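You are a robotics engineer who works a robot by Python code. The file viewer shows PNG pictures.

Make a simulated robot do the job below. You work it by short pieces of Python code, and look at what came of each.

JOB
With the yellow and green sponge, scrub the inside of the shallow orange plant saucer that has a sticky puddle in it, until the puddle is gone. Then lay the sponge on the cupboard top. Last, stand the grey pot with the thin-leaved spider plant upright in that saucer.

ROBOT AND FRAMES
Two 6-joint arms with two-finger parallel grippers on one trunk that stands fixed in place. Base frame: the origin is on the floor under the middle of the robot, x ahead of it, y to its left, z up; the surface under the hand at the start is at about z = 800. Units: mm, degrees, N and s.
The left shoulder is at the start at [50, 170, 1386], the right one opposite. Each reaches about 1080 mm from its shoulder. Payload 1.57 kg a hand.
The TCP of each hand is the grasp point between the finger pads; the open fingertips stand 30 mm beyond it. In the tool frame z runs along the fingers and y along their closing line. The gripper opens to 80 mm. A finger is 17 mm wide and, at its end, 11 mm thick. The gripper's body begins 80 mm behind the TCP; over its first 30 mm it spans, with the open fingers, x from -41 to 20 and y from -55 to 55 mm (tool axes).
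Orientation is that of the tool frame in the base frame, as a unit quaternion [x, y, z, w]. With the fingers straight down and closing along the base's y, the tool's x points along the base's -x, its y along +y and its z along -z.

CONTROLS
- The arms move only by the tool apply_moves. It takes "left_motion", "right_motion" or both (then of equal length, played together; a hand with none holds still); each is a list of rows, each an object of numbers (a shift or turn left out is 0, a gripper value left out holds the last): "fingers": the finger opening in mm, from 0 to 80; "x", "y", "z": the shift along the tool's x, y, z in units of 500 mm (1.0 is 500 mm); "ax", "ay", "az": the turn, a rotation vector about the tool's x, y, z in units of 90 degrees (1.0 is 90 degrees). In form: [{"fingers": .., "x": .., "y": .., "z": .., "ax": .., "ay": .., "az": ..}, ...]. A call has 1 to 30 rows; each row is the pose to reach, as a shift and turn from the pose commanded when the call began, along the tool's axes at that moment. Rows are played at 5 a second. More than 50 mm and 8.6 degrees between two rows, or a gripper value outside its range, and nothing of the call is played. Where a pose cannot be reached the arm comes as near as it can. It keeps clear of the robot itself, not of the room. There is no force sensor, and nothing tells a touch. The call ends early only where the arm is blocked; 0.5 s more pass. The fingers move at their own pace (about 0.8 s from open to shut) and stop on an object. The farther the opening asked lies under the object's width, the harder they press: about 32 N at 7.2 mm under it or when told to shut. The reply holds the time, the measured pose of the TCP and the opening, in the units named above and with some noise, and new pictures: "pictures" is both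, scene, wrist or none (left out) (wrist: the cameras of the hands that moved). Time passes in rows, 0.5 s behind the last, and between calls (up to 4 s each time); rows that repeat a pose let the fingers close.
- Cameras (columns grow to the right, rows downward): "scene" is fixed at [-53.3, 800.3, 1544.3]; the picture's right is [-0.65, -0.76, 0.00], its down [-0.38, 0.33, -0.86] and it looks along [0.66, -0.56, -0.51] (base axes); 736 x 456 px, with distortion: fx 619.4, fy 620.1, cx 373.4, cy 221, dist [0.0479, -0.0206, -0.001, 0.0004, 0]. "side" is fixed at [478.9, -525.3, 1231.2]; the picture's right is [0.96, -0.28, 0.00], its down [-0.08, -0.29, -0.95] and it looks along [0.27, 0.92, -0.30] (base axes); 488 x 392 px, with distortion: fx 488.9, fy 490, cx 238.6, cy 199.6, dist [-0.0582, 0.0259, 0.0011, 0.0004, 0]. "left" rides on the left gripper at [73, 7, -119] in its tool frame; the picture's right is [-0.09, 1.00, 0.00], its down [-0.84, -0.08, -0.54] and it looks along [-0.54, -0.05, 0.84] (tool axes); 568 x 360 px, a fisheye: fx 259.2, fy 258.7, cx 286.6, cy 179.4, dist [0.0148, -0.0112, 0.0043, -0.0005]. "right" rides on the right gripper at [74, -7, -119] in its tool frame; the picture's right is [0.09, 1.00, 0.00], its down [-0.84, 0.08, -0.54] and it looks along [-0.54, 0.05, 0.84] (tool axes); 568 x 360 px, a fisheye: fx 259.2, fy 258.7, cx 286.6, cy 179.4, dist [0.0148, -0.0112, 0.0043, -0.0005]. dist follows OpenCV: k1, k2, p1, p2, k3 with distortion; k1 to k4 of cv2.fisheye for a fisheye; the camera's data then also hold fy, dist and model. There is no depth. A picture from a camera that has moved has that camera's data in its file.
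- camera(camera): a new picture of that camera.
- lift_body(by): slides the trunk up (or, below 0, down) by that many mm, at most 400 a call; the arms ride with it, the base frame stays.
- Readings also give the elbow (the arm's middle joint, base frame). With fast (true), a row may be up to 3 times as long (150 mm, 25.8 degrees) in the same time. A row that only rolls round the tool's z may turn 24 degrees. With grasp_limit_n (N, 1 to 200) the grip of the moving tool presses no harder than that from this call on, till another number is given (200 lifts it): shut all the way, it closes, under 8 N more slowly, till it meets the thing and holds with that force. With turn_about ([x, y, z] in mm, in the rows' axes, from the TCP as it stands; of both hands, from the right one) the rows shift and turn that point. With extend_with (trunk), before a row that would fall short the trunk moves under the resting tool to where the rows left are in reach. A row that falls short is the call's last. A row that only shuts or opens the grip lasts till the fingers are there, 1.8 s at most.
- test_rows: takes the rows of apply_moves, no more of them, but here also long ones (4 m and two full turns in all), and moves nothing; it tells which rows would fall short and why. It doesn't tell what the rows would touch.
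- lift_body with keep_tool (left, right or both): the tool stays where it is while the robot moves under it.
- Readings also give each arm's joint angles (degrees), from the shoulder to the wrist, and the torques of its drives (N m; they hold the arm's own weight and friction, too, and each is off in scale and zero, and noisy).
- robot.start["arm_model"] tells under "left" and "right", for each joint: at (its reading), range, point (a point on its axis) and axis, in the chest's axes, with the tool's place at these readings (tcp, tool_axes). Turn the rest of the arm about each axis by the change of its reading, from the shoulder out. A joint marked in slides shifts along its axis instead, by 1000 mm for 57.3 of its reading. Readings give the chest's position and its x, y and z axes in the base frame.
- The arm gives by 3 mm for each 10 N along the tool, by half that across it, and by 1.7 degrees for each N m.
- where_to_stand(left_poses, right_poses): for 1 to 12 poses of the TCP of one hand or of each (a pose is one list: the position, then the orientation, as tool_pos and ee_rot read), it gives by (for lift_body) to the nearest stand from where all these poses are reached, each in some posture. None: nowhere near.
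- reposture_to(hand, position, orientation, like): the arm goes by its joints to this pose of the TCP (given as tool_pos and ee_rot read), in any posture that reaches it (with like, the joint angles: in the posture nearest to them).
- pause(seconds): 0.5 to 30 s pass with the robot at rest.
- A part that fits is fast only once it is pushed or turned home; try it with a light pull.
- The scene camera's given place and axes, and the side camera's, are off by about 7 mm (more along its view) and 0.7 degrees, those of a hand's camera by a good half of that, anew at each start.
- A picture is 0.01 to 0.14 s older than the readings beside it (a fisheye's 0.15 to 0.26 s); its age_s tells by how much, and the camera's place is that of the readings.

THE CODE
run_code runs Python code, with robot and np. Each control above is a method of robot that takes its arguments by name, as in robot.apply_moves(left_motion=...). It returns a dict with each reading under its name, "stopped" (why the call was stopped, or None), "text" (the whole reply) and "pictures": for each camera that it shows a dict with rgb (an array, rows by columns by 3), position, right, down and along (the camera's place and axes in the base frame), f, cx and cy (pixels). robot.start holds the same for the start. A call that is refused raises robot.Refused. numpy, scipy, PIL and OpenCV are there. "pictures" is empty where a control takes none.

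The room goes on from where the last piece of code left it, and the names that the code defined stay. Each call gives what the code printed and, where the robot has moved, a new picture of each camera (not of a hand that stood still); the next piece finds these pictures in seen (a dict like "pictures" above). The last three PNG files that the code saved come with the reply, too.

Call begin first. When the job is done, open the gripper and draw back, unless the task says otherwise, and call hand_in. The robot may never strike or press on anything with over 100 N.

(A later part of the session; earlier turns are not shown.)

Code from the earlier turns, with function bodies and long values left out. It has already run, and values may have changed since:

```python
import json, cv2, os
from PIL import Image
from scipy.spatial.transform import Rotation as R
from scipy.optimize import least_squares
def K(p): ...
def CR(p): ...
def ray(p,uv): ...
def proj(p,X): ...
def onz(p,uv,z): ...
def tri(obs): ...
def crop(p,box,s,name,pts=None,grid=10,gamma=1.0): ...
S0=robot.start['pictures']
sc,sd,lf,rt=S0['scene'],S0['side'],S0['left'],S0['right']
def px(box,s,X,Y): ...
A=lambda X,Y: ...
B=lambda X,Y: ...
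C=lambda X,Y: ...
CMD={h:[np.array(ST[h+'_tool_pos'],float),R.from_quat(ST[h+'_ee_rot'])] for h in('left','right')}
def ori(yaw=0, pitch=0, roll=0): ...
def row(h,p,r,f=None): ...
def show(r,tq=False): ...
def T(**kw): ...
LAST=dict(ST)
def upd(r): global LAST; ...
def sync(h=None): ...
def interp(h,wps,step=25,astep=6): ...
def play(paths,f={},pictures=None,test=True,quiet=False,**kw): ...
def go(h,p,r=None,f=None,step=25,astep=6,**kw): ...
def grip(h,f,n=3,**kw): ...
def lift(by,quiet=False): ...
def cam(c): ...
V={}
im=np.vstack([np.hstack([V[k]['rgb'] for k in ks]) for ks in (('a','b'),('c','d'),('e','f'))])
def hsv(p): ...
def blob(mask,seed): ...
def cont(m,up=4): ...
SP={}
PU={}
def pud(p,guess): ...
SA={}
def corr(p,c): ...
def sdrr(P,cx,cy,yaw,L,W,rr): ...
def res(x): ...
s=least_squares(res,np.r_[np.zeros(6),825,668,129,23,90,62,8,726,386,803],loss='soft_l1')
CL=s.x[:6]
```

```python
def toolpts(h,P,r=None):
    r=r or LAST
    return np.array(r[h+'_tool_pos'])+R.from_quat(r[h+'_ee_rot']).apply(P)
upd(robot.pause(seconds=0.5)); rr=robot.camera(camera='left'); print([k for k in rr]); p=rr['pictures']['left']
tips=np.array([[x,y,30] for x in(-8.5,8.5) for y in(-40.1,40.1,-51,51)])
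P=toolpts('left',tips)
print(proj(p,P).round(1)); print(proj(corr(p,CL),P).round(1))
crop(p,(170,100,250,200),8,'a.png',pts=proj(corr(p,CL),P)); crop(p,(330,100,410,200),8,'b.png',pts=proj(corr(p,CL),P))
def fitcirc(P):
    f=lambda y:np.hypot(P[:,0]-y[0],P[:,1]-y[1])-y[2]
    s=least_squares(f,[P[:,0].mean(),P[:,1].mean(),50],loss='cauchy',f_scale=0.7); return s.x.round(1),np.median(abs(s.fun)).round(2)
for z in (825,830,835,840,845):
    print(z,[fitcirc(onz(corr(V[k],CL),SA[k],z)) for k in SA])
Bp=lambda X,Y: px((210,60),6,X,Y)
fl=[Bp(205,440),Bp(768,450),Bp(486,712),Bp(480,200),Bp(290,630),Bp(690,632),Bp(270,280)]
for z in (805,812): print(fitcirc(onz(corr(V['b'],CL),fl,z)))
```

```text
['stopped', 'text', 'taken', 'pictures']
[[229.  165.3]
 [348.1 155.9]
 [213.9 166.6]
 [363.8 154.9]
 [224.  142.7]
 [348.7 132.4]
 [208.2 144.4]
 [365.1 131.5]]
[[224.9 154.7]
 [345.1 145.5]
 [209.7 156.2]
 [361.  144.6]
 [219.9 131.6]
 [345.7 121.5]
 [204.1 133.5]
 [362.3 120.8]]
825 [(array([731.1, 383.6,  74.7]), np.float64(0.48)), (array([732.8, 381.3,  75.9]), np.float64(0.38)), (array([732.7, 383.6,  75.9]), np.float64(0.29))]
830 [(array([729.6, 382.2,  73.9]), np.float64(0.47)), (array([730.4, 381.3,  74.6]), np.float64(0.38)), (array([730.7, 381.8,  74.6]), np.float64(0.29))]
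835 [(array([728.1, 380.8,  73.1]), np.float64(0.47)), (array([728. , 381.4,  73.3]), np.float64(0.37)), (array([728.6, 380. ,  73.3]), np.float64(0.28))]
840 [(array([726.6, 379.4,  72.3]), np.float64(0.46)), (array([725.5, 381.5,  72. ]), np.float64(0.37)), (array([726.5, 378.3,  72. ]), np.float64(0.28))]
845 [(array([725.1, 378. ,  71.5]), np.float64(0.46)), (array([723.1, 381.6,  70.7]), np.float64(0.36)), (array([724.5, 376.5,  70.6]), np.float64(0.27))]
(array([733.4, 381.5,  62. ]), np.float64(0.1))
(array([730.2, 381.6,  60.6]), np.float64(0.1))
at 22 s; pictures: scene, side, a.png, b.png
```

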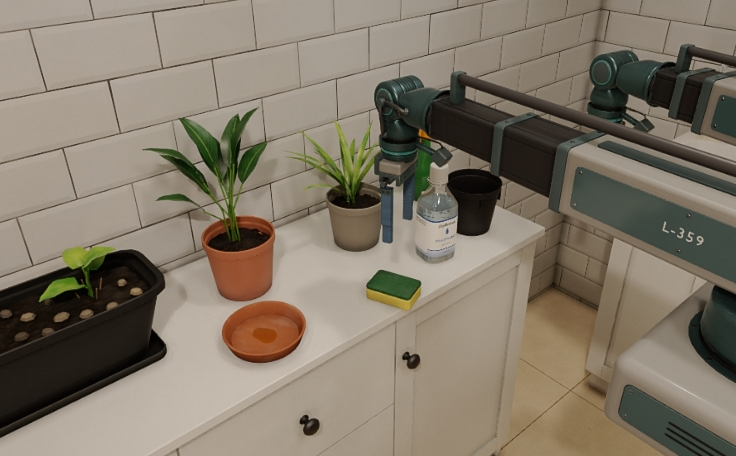

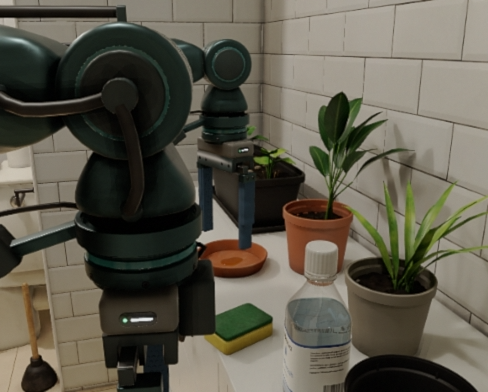

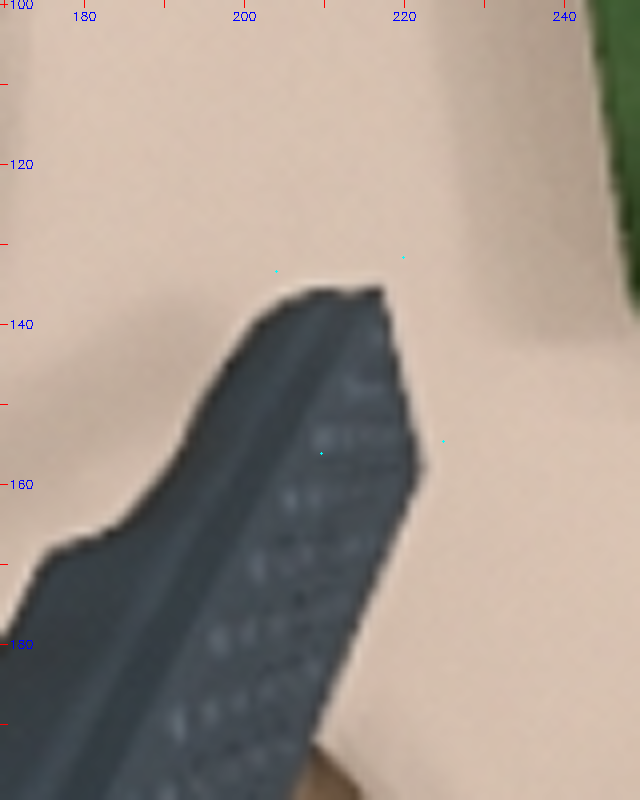

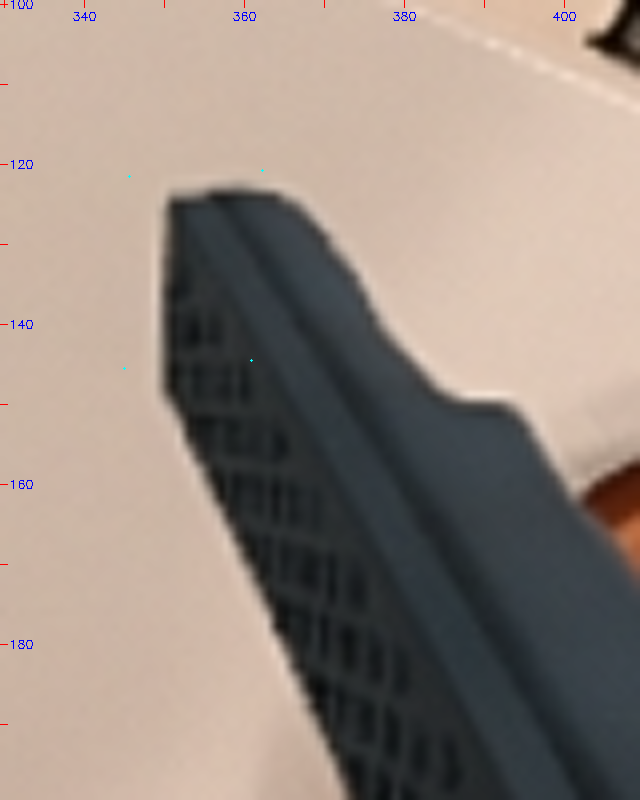

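```python
def fix(h,p,r=None,n=1):
    # correct the commanded pose so that the measured xy meets p
    m=np.mean([robot.pause(seconds=0.5)[h+'_tool_pos'] for i in range(n)],0)
    e=np.array(p[:2])-m[:2]
    return go(h,CMD[h][0][:2]+e,r)
go('left',[668.5,122],ori(22))
lift(-115)
fix('left',[669.6,120.8])
V['g']=cam('left')
p=V['g'];H=hsv(p); rgb=p['rgb'].astype(int)
SP['g']=cont(blob((rgb[...,1]>rgb[...,0]+2)&(H[...,1]>70)&(H[...,0]<85),proj(corr(p,CL),[669,121,830])[0]))
for z in (822,827,832,837):
    P=onz(corr(p,CL),SP['g'],z); print(z,least_squares(lambda y:sdrr(P,*y),s.x[7:13],loss='soft_l1').x.round(1))
crop(cam('scene'),(330,200,460,330),7,'a.png')
```

```text
t 22.7 stopped None chest [1.2, -1.0, 1216.5]
  left [670.1, 120.9, 994.1] [-0.192, 0.981, 0.0, -0.002] w 80.2 q [-4.6, 0.0, 5.5, 7.2, 0.0, -90.1, 26.8] 
  right [500.2, -259.9, 995.1] [0.085, 0.996, 0.002, 0.0] w 79.9 q [11.5, 0.0, 1.7, 1.7, 0.3, -90.0, -1.8] 
t 24.6 stopped None chest [1.7, -0.6, 1100.7]
  left [670.3, 121.1, 880.1] [-0.192, 0.981, 0.001, -0.001] w 80.2 q [-4.6, 0.0, 5.5, 7.2, 0.0, -90.1, 26.8] 
  right [500.4, -260.3, 880.6] [0.085, 0.996, 0.002, 0.0] w 79.9 q [11.6, 0.0, 1.7, 1.7, 0.3, -90.0, -1.9] 
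t 25.3 stopped None chest [1.8, -0.6, 1100.6]
  left [670.1, 120.8, 880.0] [-0.192, 0.981, 0.001, -0.001] w 80.2 q [-4.6, 0.0, 5.5, 7.2, 0.0, -90.1, 26.8] 
  right [500.8, -259.9, 880.5] [0.085, 0.996, 0.002, 0.0] w 79.9 q [11.5, 0.0, 1.7, 1.7, 0.3, -90.0, -1.8] 
822 [672.4 121.   22.2 102.4  69.4   9.2]
827 [670.4 120.4  22.2  99.6  67.4   8.9]
832 [668.5 119.8  22.2  96.7  65.5   8.7]
837 [666.6 119.3  22.2  93.8  63.5   8.4]
at 25 s; pictures: scene, right, left, side, a.png
```

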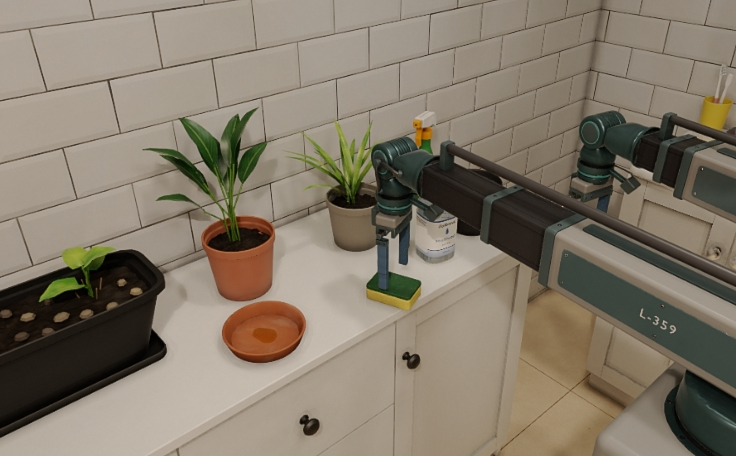

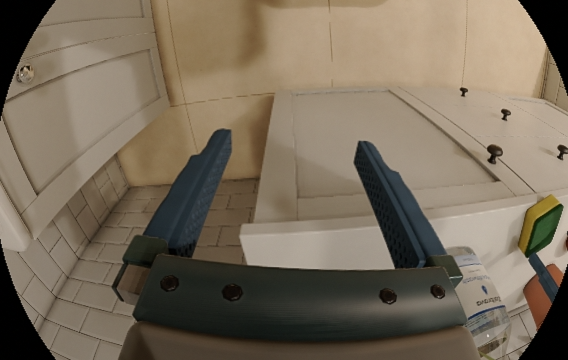

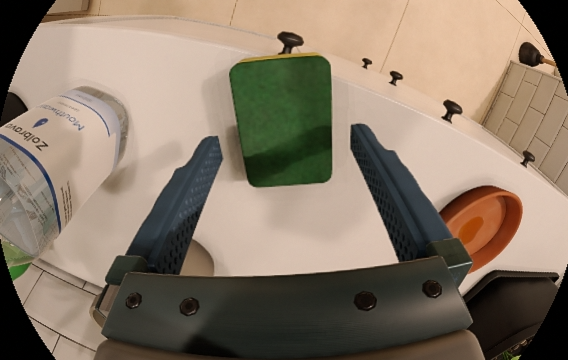

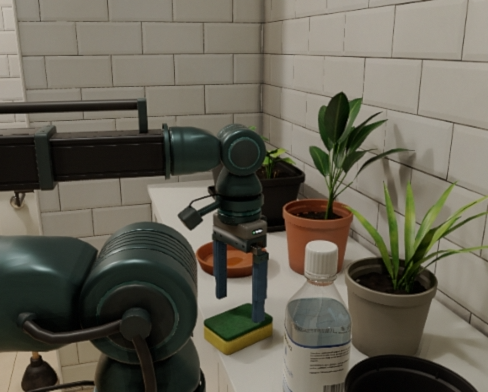

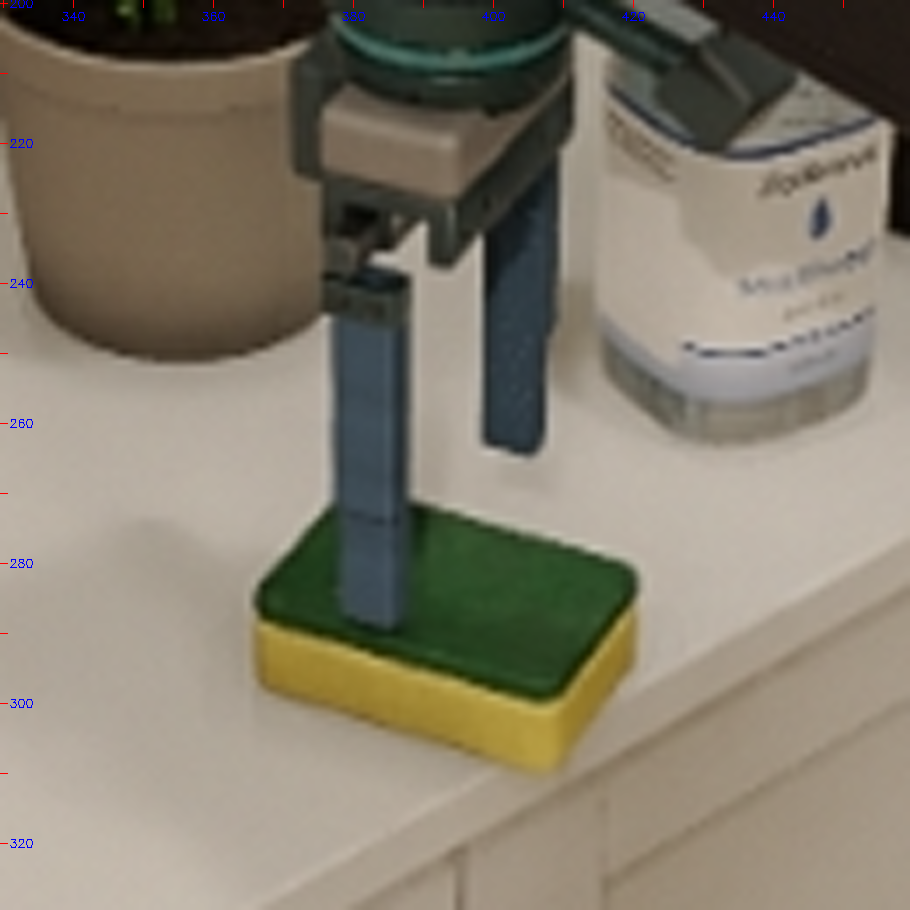

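```python
print(tri([(sc,(382.5,288.3)),(sd,(221.5,297.5))]),tri([(sc,(402.6,263.3)),(sd,(258.5,321.5))]))
print(toolpts('left',[[0,45,30],[0,-45,30]]))
print('sponge top',tri([(sc,A(815,738)),(sd,B(233,643))]))
print('puddle',tri([(sc,A(300,940)),(sd,B(206,405))]))
print('sponge near-left corner top/bottom', tri([(sc,A(872,790)),(sd,B(102,645))]),tri([(sc,A(870,837)),(sd,B(102,700))]))
crop(seen['side'],(180,240,300,370),7,'a.png')
```

```text
(array([655.8, 170.8, 839.1]), [[0.2, 0.2], [0.2, -0.2]]) (array([691.5,  85. , 838.9]), [[0.4, 0.5], [0.6, -0.7]])
[[653.06486184 162.52695994 850.10577176]
 [686.99426927  79.1677933  849.89446842]]
sponge top (array([671.5, 128. , 819.3]), [[0.4, 0.5], [0.5, -0.6]])
puddle (array([731.9, 388.3, 799.2]), [[-0.2, -0.3], [-0.2, 0.2]])
sponge near-left corner top/bottom (array([620.7, 137.4, 821.7]), [[0.4, 0.5], [0.6, -0.6]]) (array([620. , 139. , 795.4]), [[0.2, 0.2], [0.3, -0.3]])
at 25 s; pictures: a.png
```

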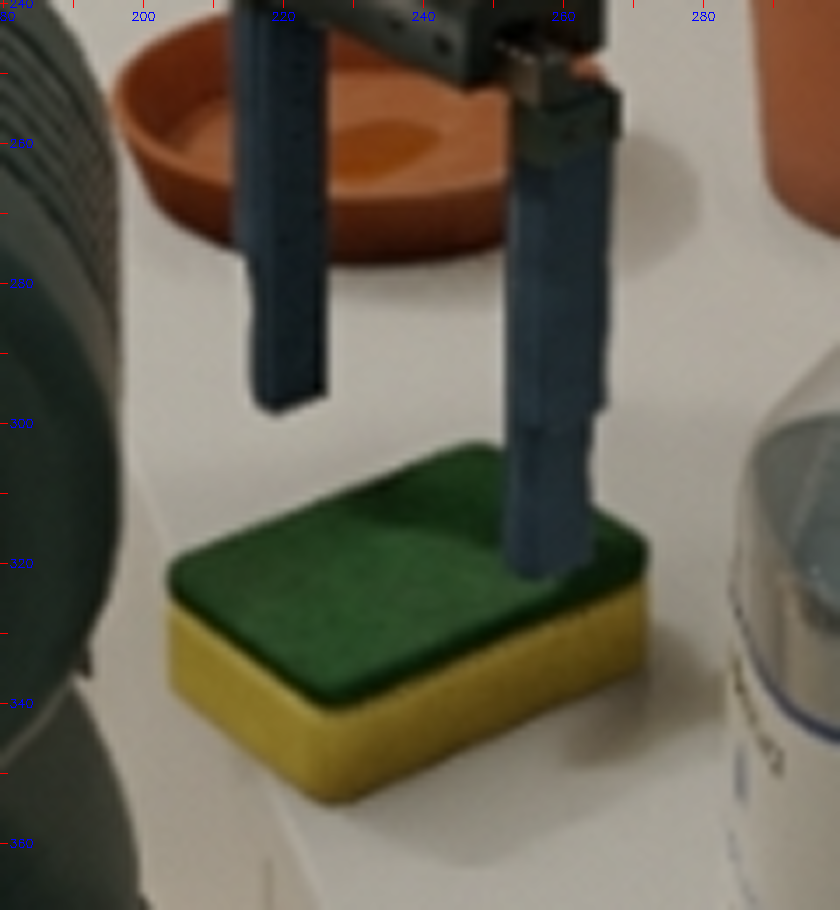

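```python
go('left',CMD['left'][0][:2]+[-1.2,-0.2])
lift(-38)
crop(cam('scene'),(330,200,460,330),6,'a.png')
r=grip('left',0,n=8,grasp_limit_n=22)
crop(cam('scene'),(330,200,460,330),6,'b.png')
```

```text
t 26.0 stopped None chest [1.8, -0.6, 1100.6]
  left [667.9, 120.5, 880.2] [-0.192, 0.981, 0.001, -0.001] w 80.2 q [-4.6, 0.0, 5.4, 7.2, 0.0, -90.1, 26.8] 
  right [500.8, -259.9, 880.5] [0.085, 0.996, 0.002, 0.0] w 79.9 q [11.5, 0.0, 1.7, 1.7, 0.3, -90.0, -1.8] 
t 27.1 stopped None chest [1.0, 0.1, 1062.1]
  left [667.8, 120.3, 841.9] [-0.192, 0.981, 0.001, -0.001] w 80.2 q [-4.6, 0.0, 5.4, 7.2, 0.0, -90.1, 26.8] 
  right [501.3, -262.3, 841.6] [0.085, 0.996, 0.002, 0.0] w 79.9 q [11.6, 0.0, 1.7, 1.7, 0.3, -90.0, -1.9] 
t 30.8 stopped None chest [0.8, 0.0, 1062.5]
  left [668.1, 120.6, 842.4] [-0.192, 0.981, 0.001, -0.001] w 24.5 q [-4.6, 0.0, 5.4, 7.2, 0.0, -90.1, 26.8] 
  right [501.2, -262.3, 842.1] [0.085, 0.996, 0.002, 0.0] w 79.9 q [11.5, 0.0, 1.7, 1.7, 0.3, -90.0, -1.9]
at 31 s; pictures: scene, right, left, side, a.png, b.png
```

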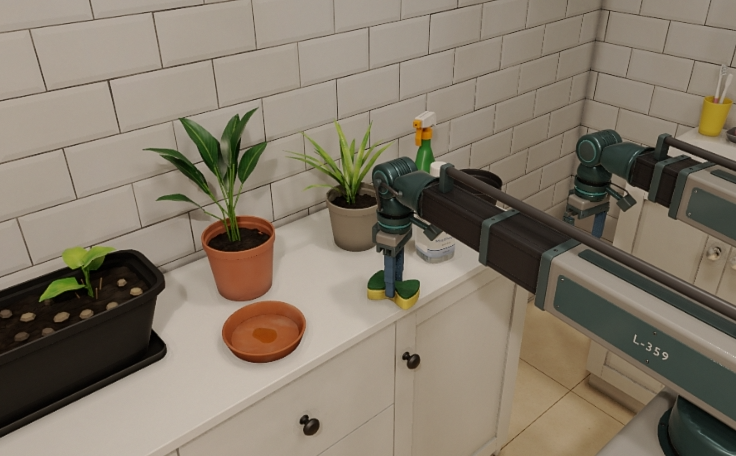

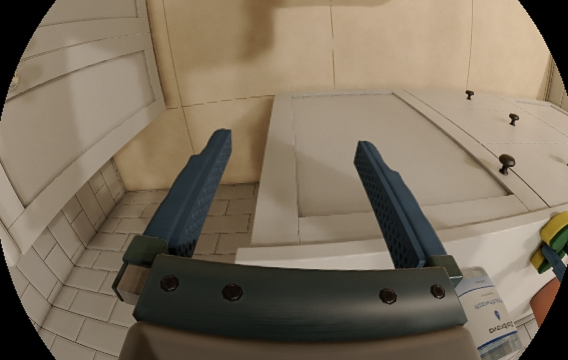

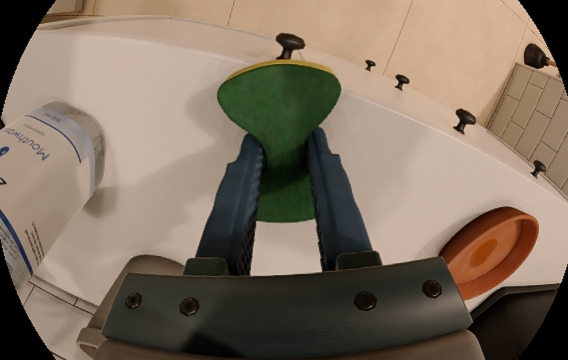

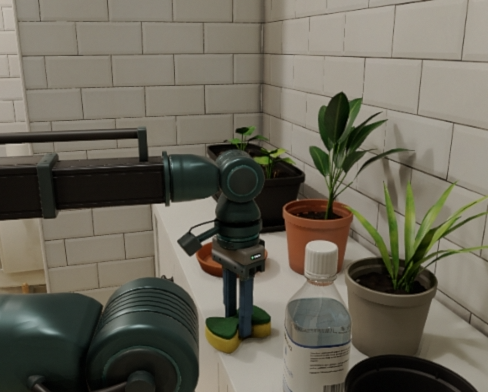

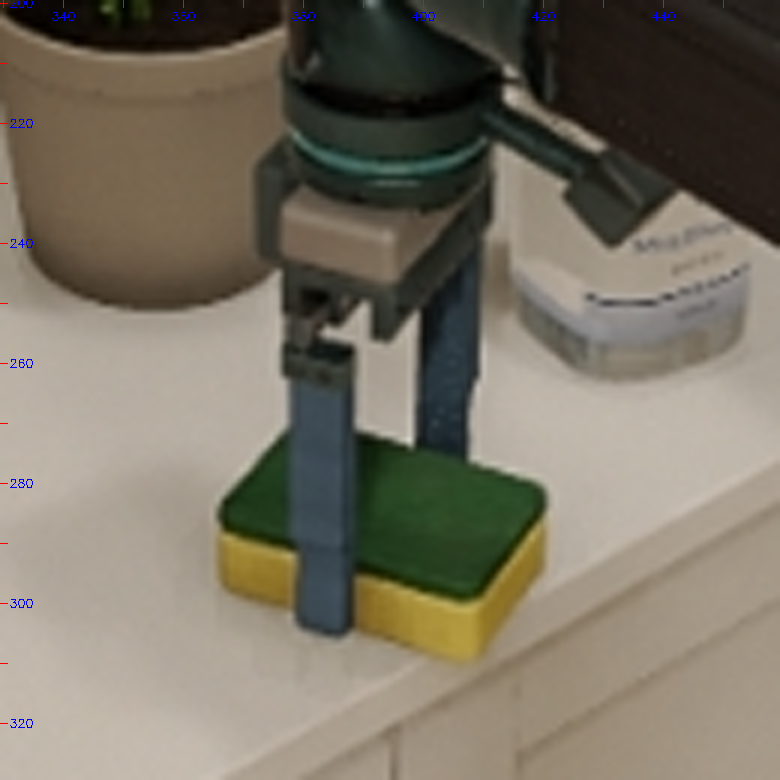

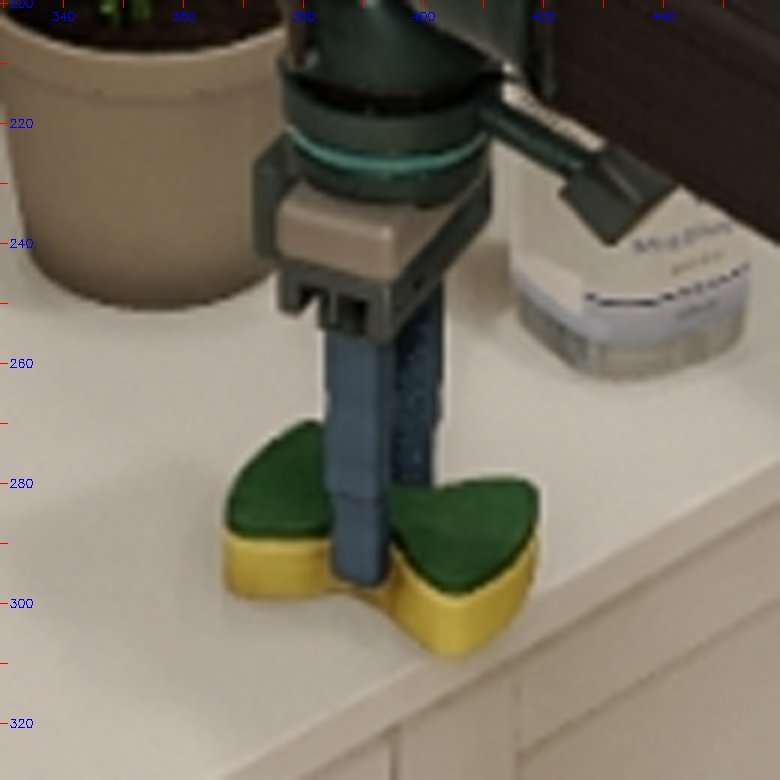

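```python
r=grip('left',40,n=5)
lift(75)
show(LAST,True)
crop(cam('side'),(180,220,300,370),6,'a.png')
```

```text
t 32.2 stopped None chest [1.0, 0.0, 1062.5]
  left [667.8, 120.6, 842.3] [-0.192, 0.981, 0.0, -0.002] w 41.1 q [-4.6, 0.0, 5.4, 7.2, 0.0, -90.2, 26.8] 
  right [501.3, -262.3, 842.0] [0.085, 0.996, 0.002, 0.0] w 79.9 q [11.5, 0.0, 1.7, 1.7, 0.3, -90.0, -1.9] 
t 33.7 stopped None chest [0.9, -0.5, 1137.6]
  left [668.8, 120.2, 916.0] [-0.192, 0.981, 0.001, -0.002] w 41.1 q [-4.6, 0.0, 5.4, 7.2, 0.0, -90.2, 26.8] 
  right [500.5, -260.5, 916.9] [0.085, 0.996, 0.002, 0.0] w 79.9 q [11.5, 0.0, 1.7, 1.7, 0.3, -90.0, -1.8] 
t 33.7 stopped None chest [0.9, -0.5, 1137.6]
  left [668.8, 120.2, 916.0] [-0.192, 0.981, 0.001, -0.002] w 41.1 q [-4.6, 0.0, 5.4, 7.2, 0.0, -90.2, 26.8] [-0.12, 0.06, -0.12, -0.27, 0.02, -0.06, -0.01]
  right [500.5, -260.5, 916.9] [0.085, 0.996, 0.002, 0.0] w 79.9 q [11.5, 0.0, 1.7, 1.7, 0.3, -90.0, -1.8] [-0.26, 0.1, -0.3, 0.15, 0.0, -0.03, 0.02]
at 34 s; pictures: scene, right, left, side, a.png
```

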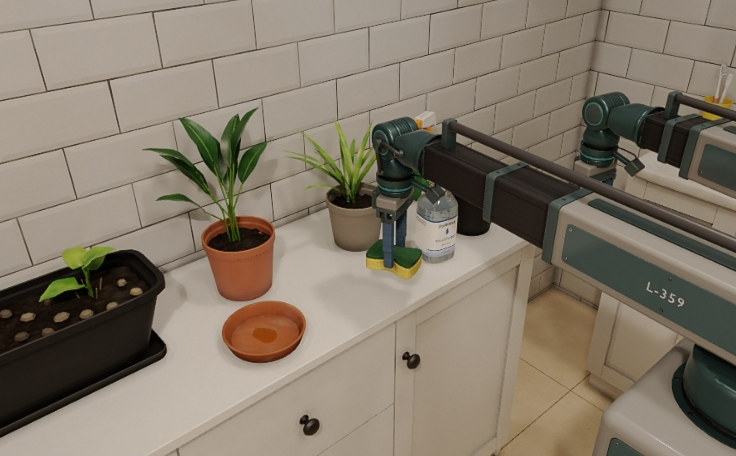

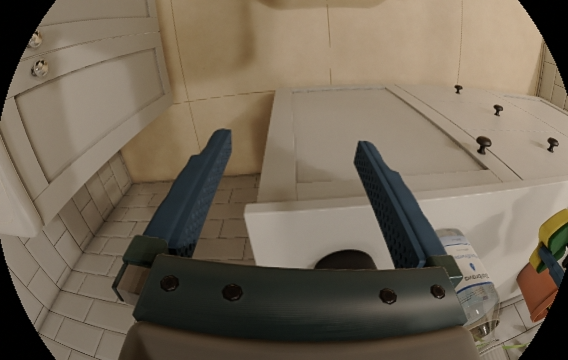

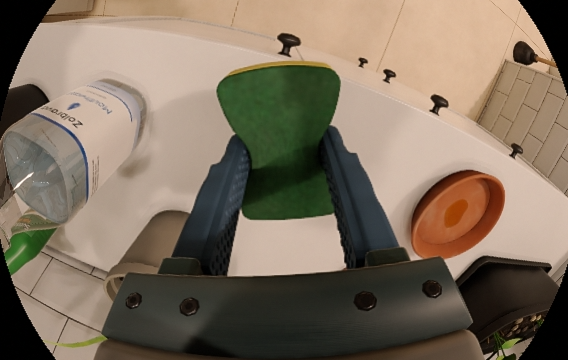

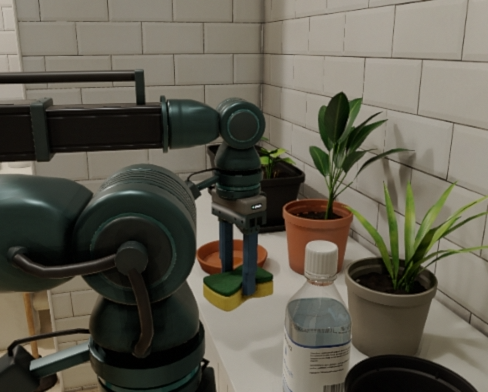

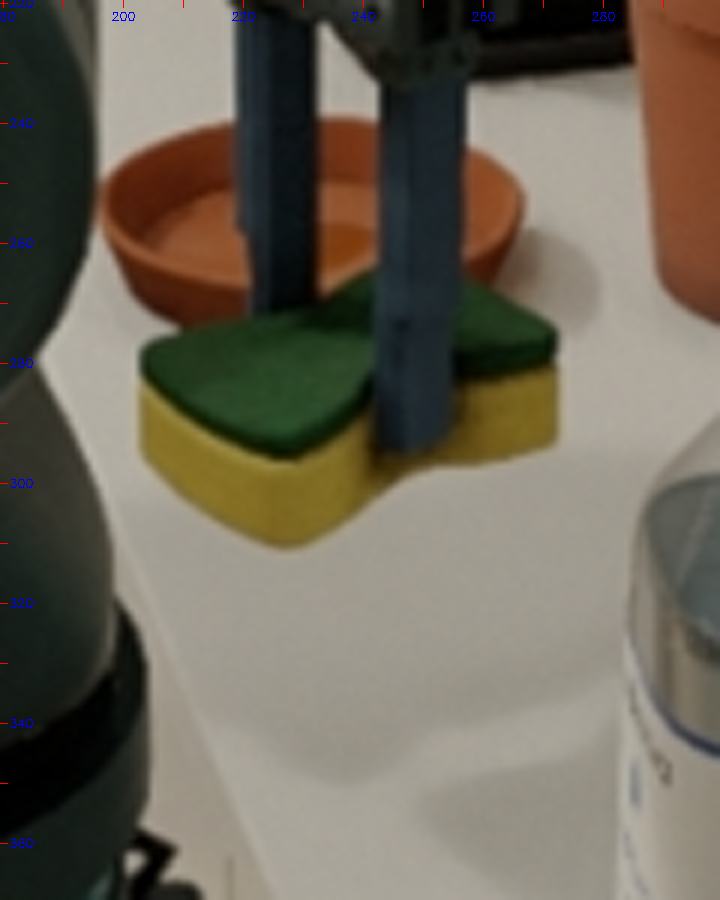

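```python
go('left',[700,300]); go('left',[728,382.5])
lift(-38)
fix('left',[729,381.5])
V['i']=cam('left')
crop(V['i'],(150,20,420,270),4,'a.png')
crop(cam('scene'),(200,260,330,380),7,'b.png')
```

```text
t 35.6 stopped None chest [0.9, -0.2, 1137.6]
  left [700.7, 298.5, 916.9] [-0.192, 0.981, -0.001, -0.001] w 41.1 q [11.2, 0.0, 6.7, 8.4, 0.0, -90.2, 10.9] 
  right [500.2, -260.2, 917.1] [0.085, 0.996, 0.002, 0.0] w 79.9 q [11.6, 0.0, 1.7, 1.7, 0.3, -90.0, -1.9] 
t 36.8 stopped None chest [1.0, -0.0, 1137.6]
  left [728.7, 381.1, 917.4] [-0.192, 0.981, -0.001, -0.002] w 41.1 q [17.3, 0.0, 8.1, 9.7, 0.0, -90.2, 4.8] 
  right [500.2, -260.1, 917.1] [0.085, 0.996, 0.002, 0.0] w 79.9 q [11.6, 0.0, 1.7, 1.7, 0.3, -90.0, -1.9] 
t 37.9 stopped None chest [1.4, 0.3, 1099.0]
  left [728.7, 381.3, 879.1] [-0.192, 0.981, 0.001, -0.002] w 41.1 q [17.3, 0.0, 8.1, 9.7, -0.1, -90.1, 4.9] 
  right [500.4, -260.5, 878.9] [0.085, 0.996, 0.001, 0.0] w 79.9 q [11.5, 0.0, 1.7, 1.7, 0.3, -90.0, -1.8] 
t 39.1 stopped None chest [1.4, 0.3, 1098.9]
  left [728.1, 381.7, 878.2] [-0.192, 0.981, 0.0, -0.002] w 41.1 q [17.4, 0.0, 8.1, 9.7, -0.1, -90.1, 4.8] 
  right [500.4, -260.6, 878.9] [0.085, 0.996, 0.002, 0.0] w 79.9 q [11.5, 0.0, 1.7, 1.7, 0.3, -90.0, -1.8]
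at 39 s; pictures: scene, right, left, side, a.png, b.png
```

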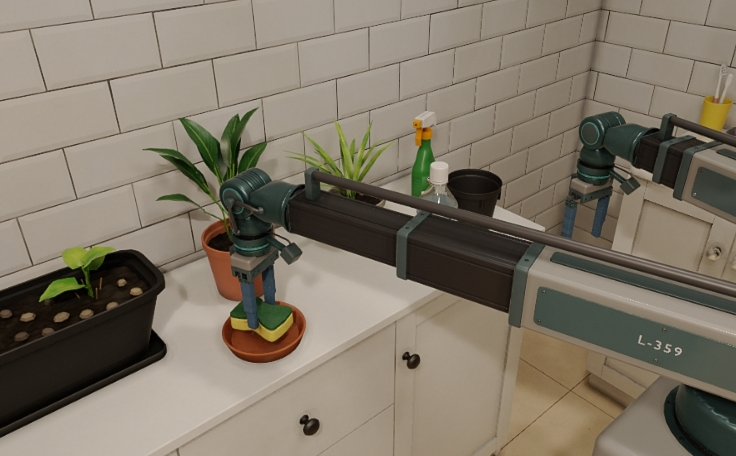

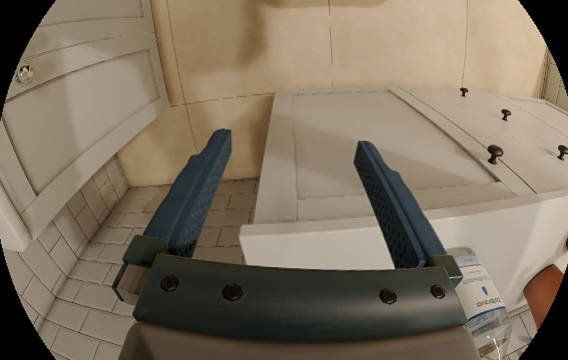

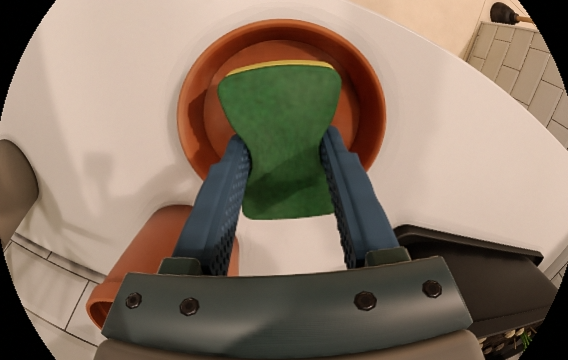

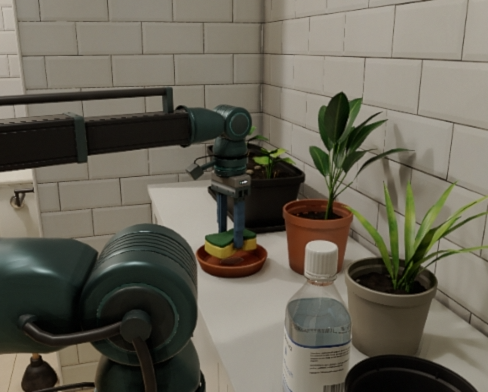

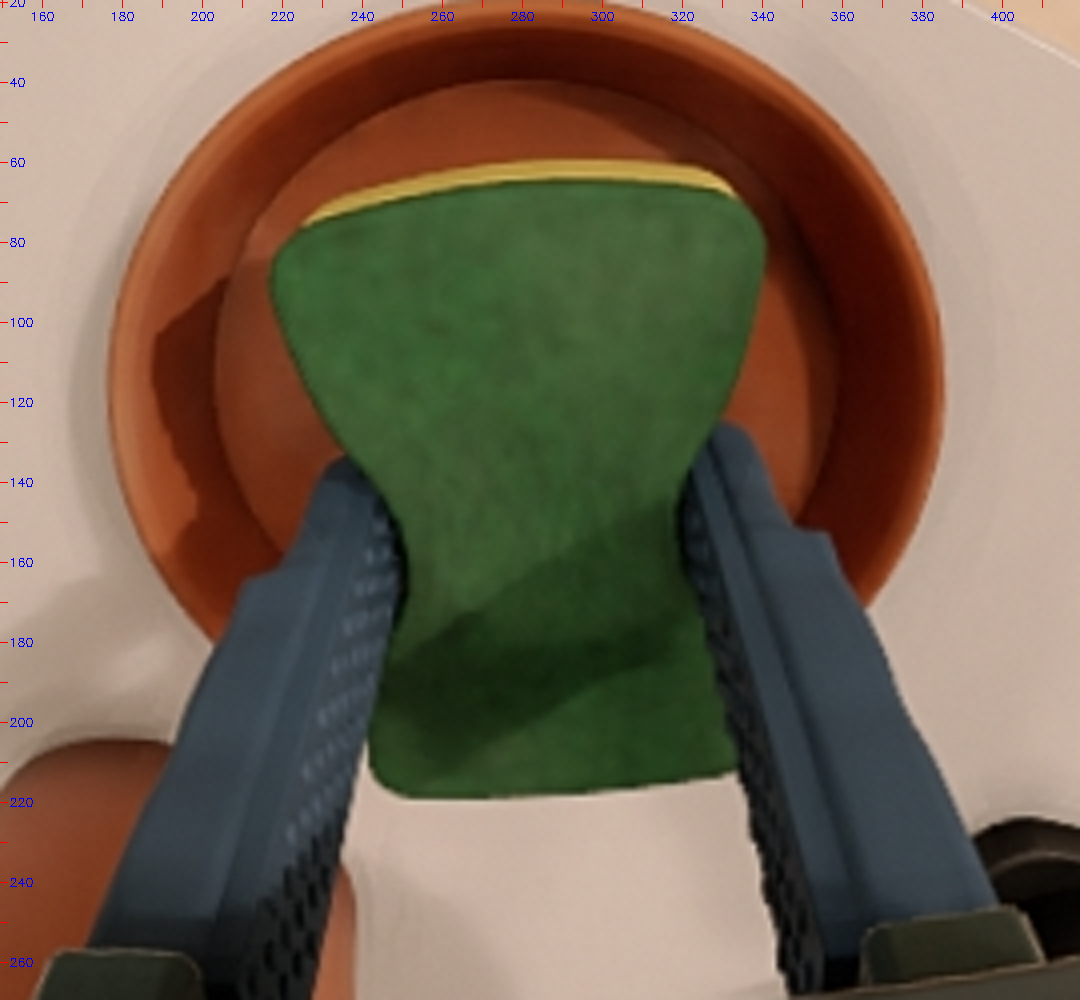

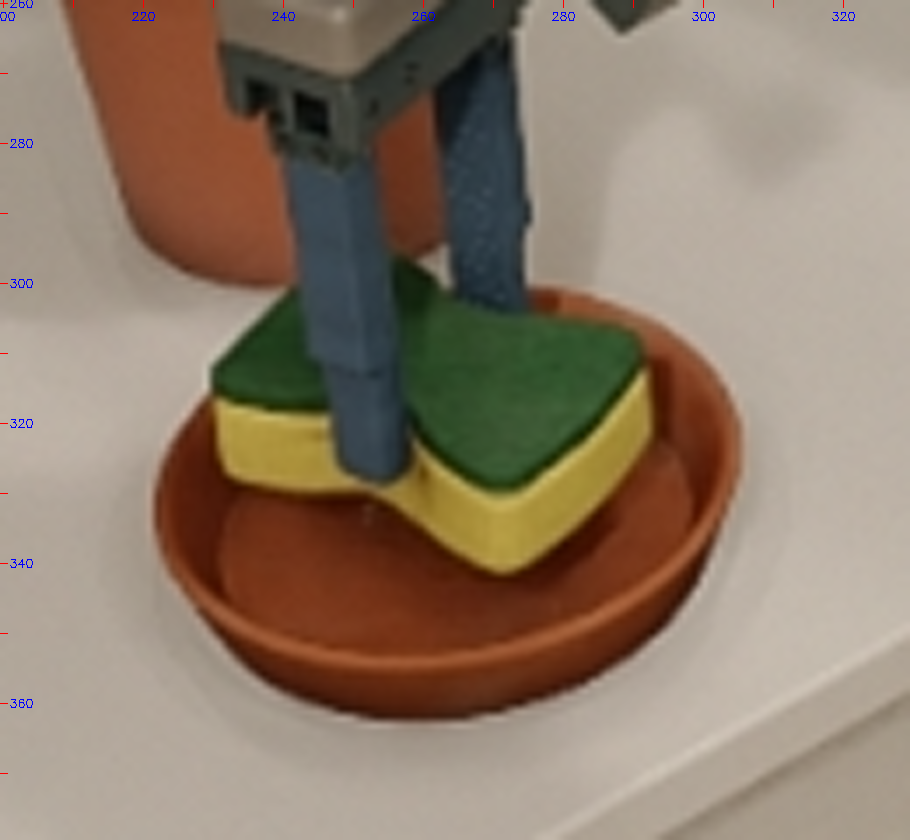

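```python
def rim(p,z=834,c0=(729,381.5),r0=73.5,c=None):
    q=corr(p,CL if c is None else c) if p['model']=='fisheye' else p
    H=hsv(p); m=((H[...,1]>125)&(H[...,0]<17)).astype(np.float32); w=((H[...,1]<90)&(H[...,2]>100))
    pts=[]
    for a in np.radians(np.arange(0,360,4)):
        rs=np.arange(r0+22,r0-22,-0.25); X=np.c_[c0[0]+rs*np.cos(a),c0[1]+rs*np.sin(a),np.full(len(rs),z)]
        uv=proj(q,X)
        if (uv<1).any() or (uv[:,0]>m.shape[1]-2).any() or (uv[:,1]>m.shape[0]-2).any(): continue
        v=cv2.remap(m,uv[:,:1].astype(np.float32),uv[:,1:].astype(np.float32),cv2.INTER_LINEAR)[:,0]
        i=np.argmax(v>0.5)
        if i>12 and w[int(round(uv[i-12,1])),int(round(uv[i-12,0]))]: pts.append(X[i])
    pts=np.array(pts); return fitcirc(pts),len(pts)
for z in (830,834,838): print(z,rim(V['i'],z))
def spg(p):
    H=hsv(p); rgb=p['rgb'].astype(int); m=blob((rgb[...,1]>rgb[...,0]+2)&(H[...,1]>70)&(H[...,0]<85),(283,110))
    ys,xs=np.nonzero(m); return len(xs),xs.mean().round(2),ys.mean().round(2),ys.min(),ys.max()
print(spg(V['i']))
def st():
    r=robot.pause(seconds=0.5); upd(r); p=cam('left')
    print(r['left_tool_pos'],'dz',round(r['chest position'][2]-r['left_tool_pos'][2],1),r['left_joint torques'],r['left_grip_width'],spg(p)); return p
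for d in (-20,-6,-3,-3):
    lift(d,True); p=st()
crop(p,(150,20,420,270),4,'a.png')
crop(cam('scene'),(200,260,330,380),7,'b.png')
```

```text
830 ((array([728.8, 380.9,  75.3]), np.float64(0.19)), 49)
834 ((array([727.2, 380.5,  73.6]), np.float64(0.29)), 48)
838 ((array([725.5, 380.1,  71.8]), np.float64(0.18)), 48)
(14146, np.float64(282.99), np.float64(136.6), np.int64(65), np.int64(219))
[727.6, 382.5, 859.0] dz 221.0 [-0.03, 0.05, -0.1, -0.02, 0.0, -0.01, 0.0] 41.1 (14109, np.float64(282.79), np.float64(136.58), np.int64(65), np.int64(218))
[728.0, 382.2, 851.9] dz 220.7 [-0.25, 0.06, 0.3, 0.03, 0.05, 0.0, 0.0] 41.1 (14201, np.float64(282.92), np.float64(137.0), np.int64(66), np.int64(219))
[728.3, 382.0, 849.7] dz 221.3 [0.12, 0.06, -0.08, 0.14, -0.04, 0.05, -0.01] 41.2 (14506, np.float64(282.78), np.float64(137.97), np.int64(66), np.int64(221))
[727.8, 382.0, 846.0] dz 220.5 [-0.01, 0.05, -0.23, -0.22, 0.0, -0.07, 0.0] 41.5 (14870, np.float64(282.92), np.float64(140.51), np.int64(68), np.int64(224))
at 46 s; pictures: scene, right, left, side, a.png, b.png
```

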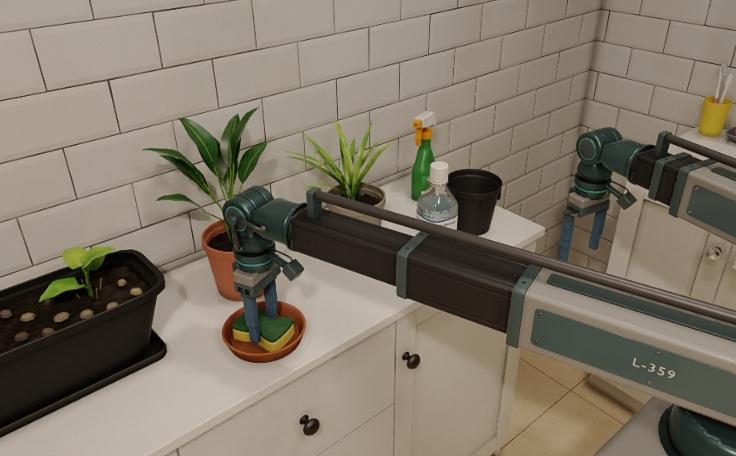

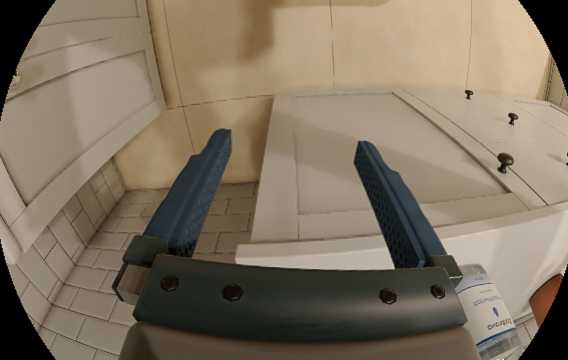

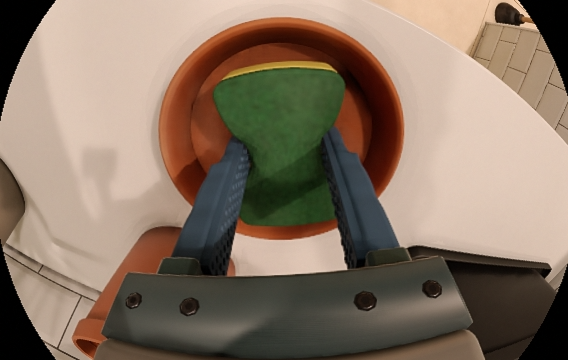

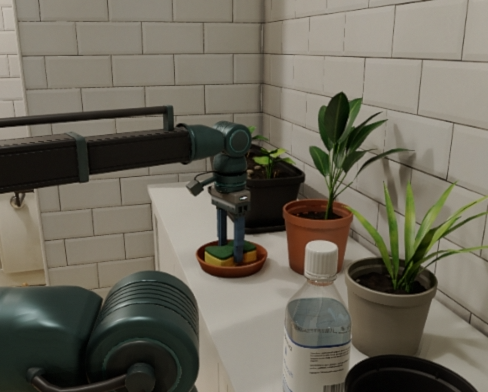

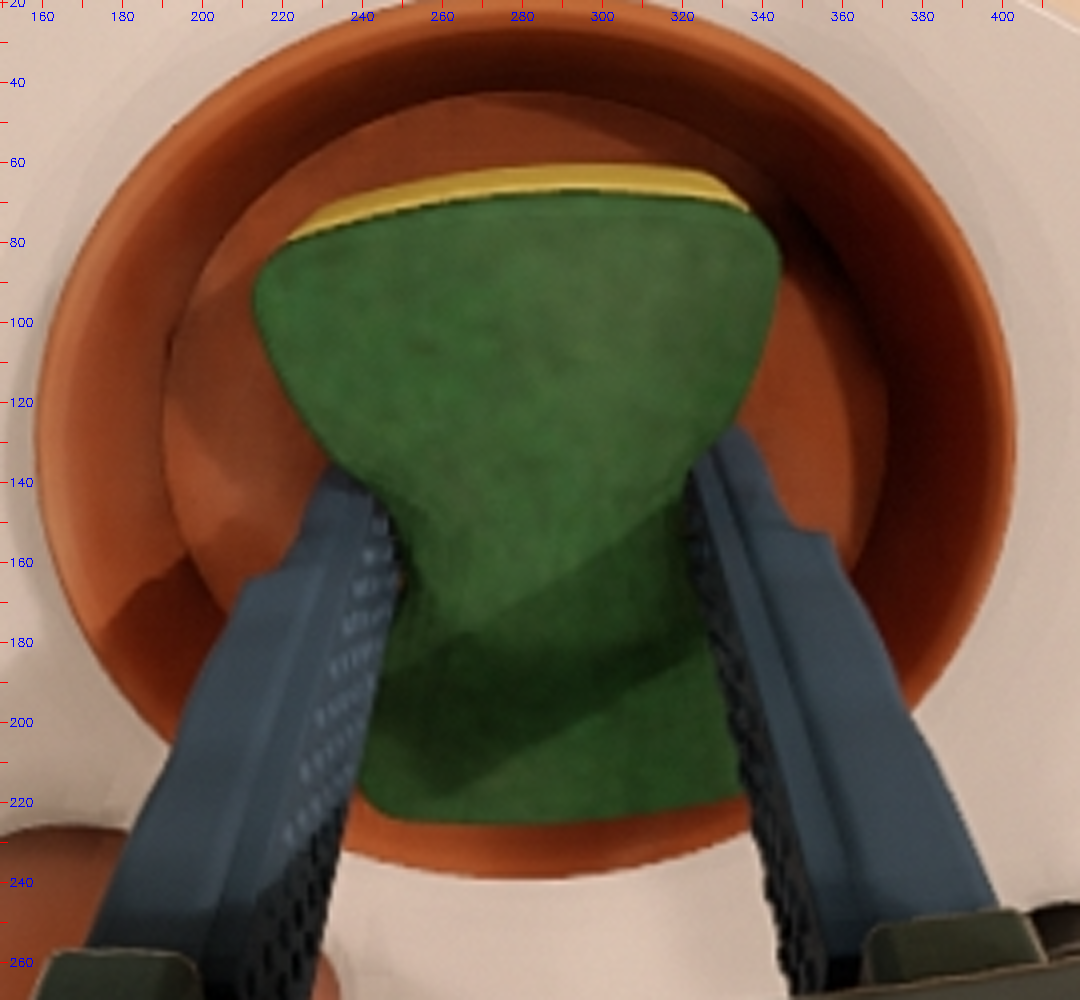

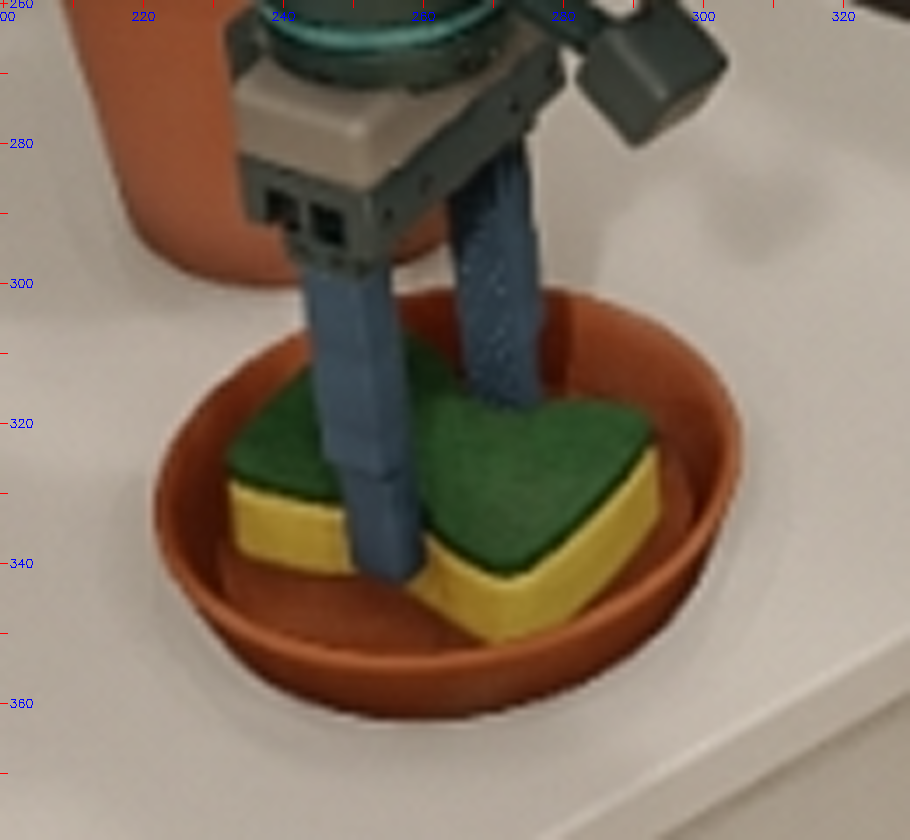

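```python
C0=CMD['left'][0][:2].copy(); print(C0)
ex=np.array([np.cos(np.radians(22)),np.sin(np.radians(22))]); ey=np.array([-ex[1],ex[0]])
def sau(p=None):
    p=p or cam('scene'); return rim(p,824,(731,388),73)
print(sau(S0['scene']),sau())
for d in (9*ey,-9*ey,0*ey,6*ex,-6*ex,0*ex):
    go('left',C0+d,step=5,quiet=True); p=st(); print('   saucer',rim(p,832),sau())
```

```text
[727.6 383.4]
((array([723.2, 392. ,  73.2]), np.float64(0.48)), 64) ((array([723.4, 392. ,  72.9]), np.float64(0.65)), 61)
[726.2, 389.5, 845.5] dz 221.0 [1.87, 0.06, -0.3, -0.22, -0.66, -0.06, 0.0] 41.1 (14897, np.float64(282.25), np.float64(140.66), np.int64(68), np.int64(225))
   saucer ((array([729.8, 380.3,  75. ]), np.float64(0.25)), 62) ((array([723.5, 391.9,  72.9]), np.float64(0.75)), 62)
[732.0, 375.6, 847.2] dz 219.3 [-1.9, 0.06, 0.26, 0.31, 0.69, 0.06, 0.0] 41.1 (14828, np.float64(283.79), np.float64(140.49), np.int64(68), np.int64(225))
   saucer ((array([728.3, 380.9,  75. ]), np.float64(0.34)), 63) ((array([723.6, 392. ,  72.9]), np.float64(0.62)), 62)
[728.9, 380.6, 847.0] dz 219.5 [1.88, 0.06, -0.27, -0.33, -0.59, -0.08, -0.01] 41.1 (14857, np.float64(282.22), np.float64(140.75), np.int64(68), np.int64(225))
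   saucer ((array([729.4, 379.9,  75. ]), np.float64(0.25)), 62) ((array([723.5, 391.9,  72.9]), np.float64(0.68)), 62)
[732.5, 383.8, 846.7] dz 219.8 [0.94, 0.05, 1.81, 1.88, -0.36, 0.46, -0.01] 41.1 (14889, np.float64(282.36), np.float64(138.92), np.int64(67), np.int64(223))
   saucer ((array([728.7, 379.7,  74.8]), np.float64(0.26)), 61) ((array([723.4, 392. ,  72.9]), np.float64(0.68)), 61)
[723.6, 379.4, 847.6] dz 218.9 [-0.08, 0.03, -2.45, -2.33, 0.0, -0.62, -0.01] 41.1 (14753, np.float64(283.02), np.float64(142.89), np.int64(70), np.int64(226))
   saucer ((array([728.4, 380.1,  74.9]), np.float64(0.32)), 66) ((array([723.6, 392. ,  72.9]), np.float64(0.62)), 62)
[727.6, 380.9, 846.5] dz 220.0 [0.48, 0.06, 1.85, 1.85, -0.16, 0.44, 0.0] 41.1 (14900, np.float64(282.61), np.float64(138.93), np.int64(67), np.int64(223))
   saucer ((array([729.9, 380.9,  75.1]), np.float64(0.29)), 63) ((array([723.5, 392. ,  72.9]), np.float64(0.6)), 61)
at 54 s; pictures: scene, side
```

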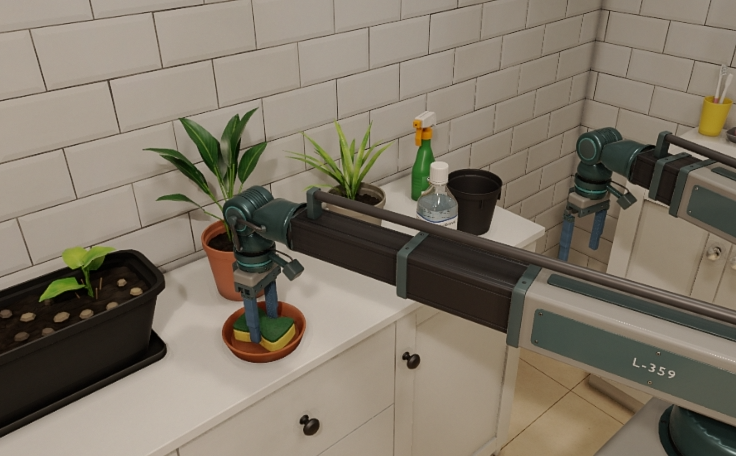

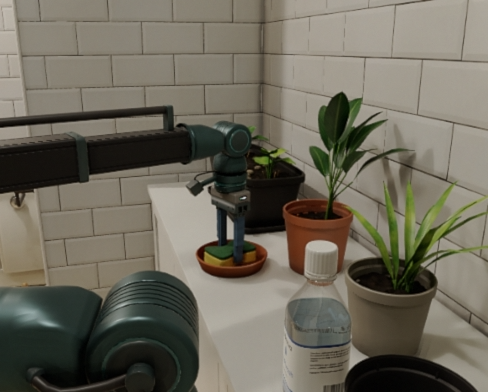

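```python
def scrub(ncyc,ax=7,ay=11,per=6,C=None,sgn=1):
    C=C0 if C is None else C
    z=CMD['left'][0][2]; r=CMD['left'][1]
    path=[(np.r_[C+ax*np.cos(t)*ex+sgn*ay*np.sin(t)*ey,z],r) for t in np.arange(ncyc*per-1)*2*np.pi/per]
    path.append((np.r_[C,z],r))
    return play({'left':path},quiet=True)
C0=C0+[0.7,-1]
scrub(5,7,11); st(); print(sau())
scrub(5,7,11,sgn=-1); st(); print(sau())
lift(60)
go('left',[650,360])
p=cam('left'); crop(p,(150,60,420,300),4,'a.png')
crop(cam('scene'),(200,270,330,380),7,'b.png')
crop(cam('side'),(180,220,290,300),8,'c.png')
```

```text
[728.9, 379.8, 847.3] dz 219.2 [1.36, 0.05, 1.46, 1.49, -0.42, 0.35, -0.01] 41.1 (14876, np.float64(282.5), np.float64(139.42), np.int64(67), np.int64(223))
((array([723.5, 392. ,  73. ]), np.float64(0.58)), 62)
[728.1, 382.3, 846.0] dz 220.5 [-1.31, 0.02, 1.85, 1.85, 0.37, 0.43, -0.01] 41.1 (14872, np.float64(283.19), np.float64(139.56), np.int64(68), np.int64(223))
((array([723.5, 392. ,  72.9]), np.float64(0.63)), 60)
t 68.8 stopped None chest [1.7, 1.2, 1127.7]
  left [729.1, 380.2, 906.1] [-0.192, 0.981, 0.0, -0.003] w 41.0 q [17.2, 0.0, 8.2, 9.6, -0.1, -90.1, 5.0] 
  right [500.9, -259.9, 906.9] [0.085, 0.996, 0.002, 0.0] w 79.9 q [11.6, 0.0, 1.7, 1.7, 0.3, -90.0, -1.9] 
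t 70.6 stopped None chest [1.5, 1.2, 1127.3]
  left [651.0, 358.7, 906.0] [-0.192, 0.981, 0.0, -0.003] w 41.0 q [17.4, 0.0, 5.9, 7.2, -0.1, -90.1, 4.8] 
  right [500.7, -259.9, 906.5] [0.085, 0.996, 0.002, 0.0] w 79.9 q [11.5, 0.0, 1.7, 1.7, 0.3, -90.0, -1.9]
at 71 s; pictures: scene, right, left, side, a.png, b.png, c.png
```

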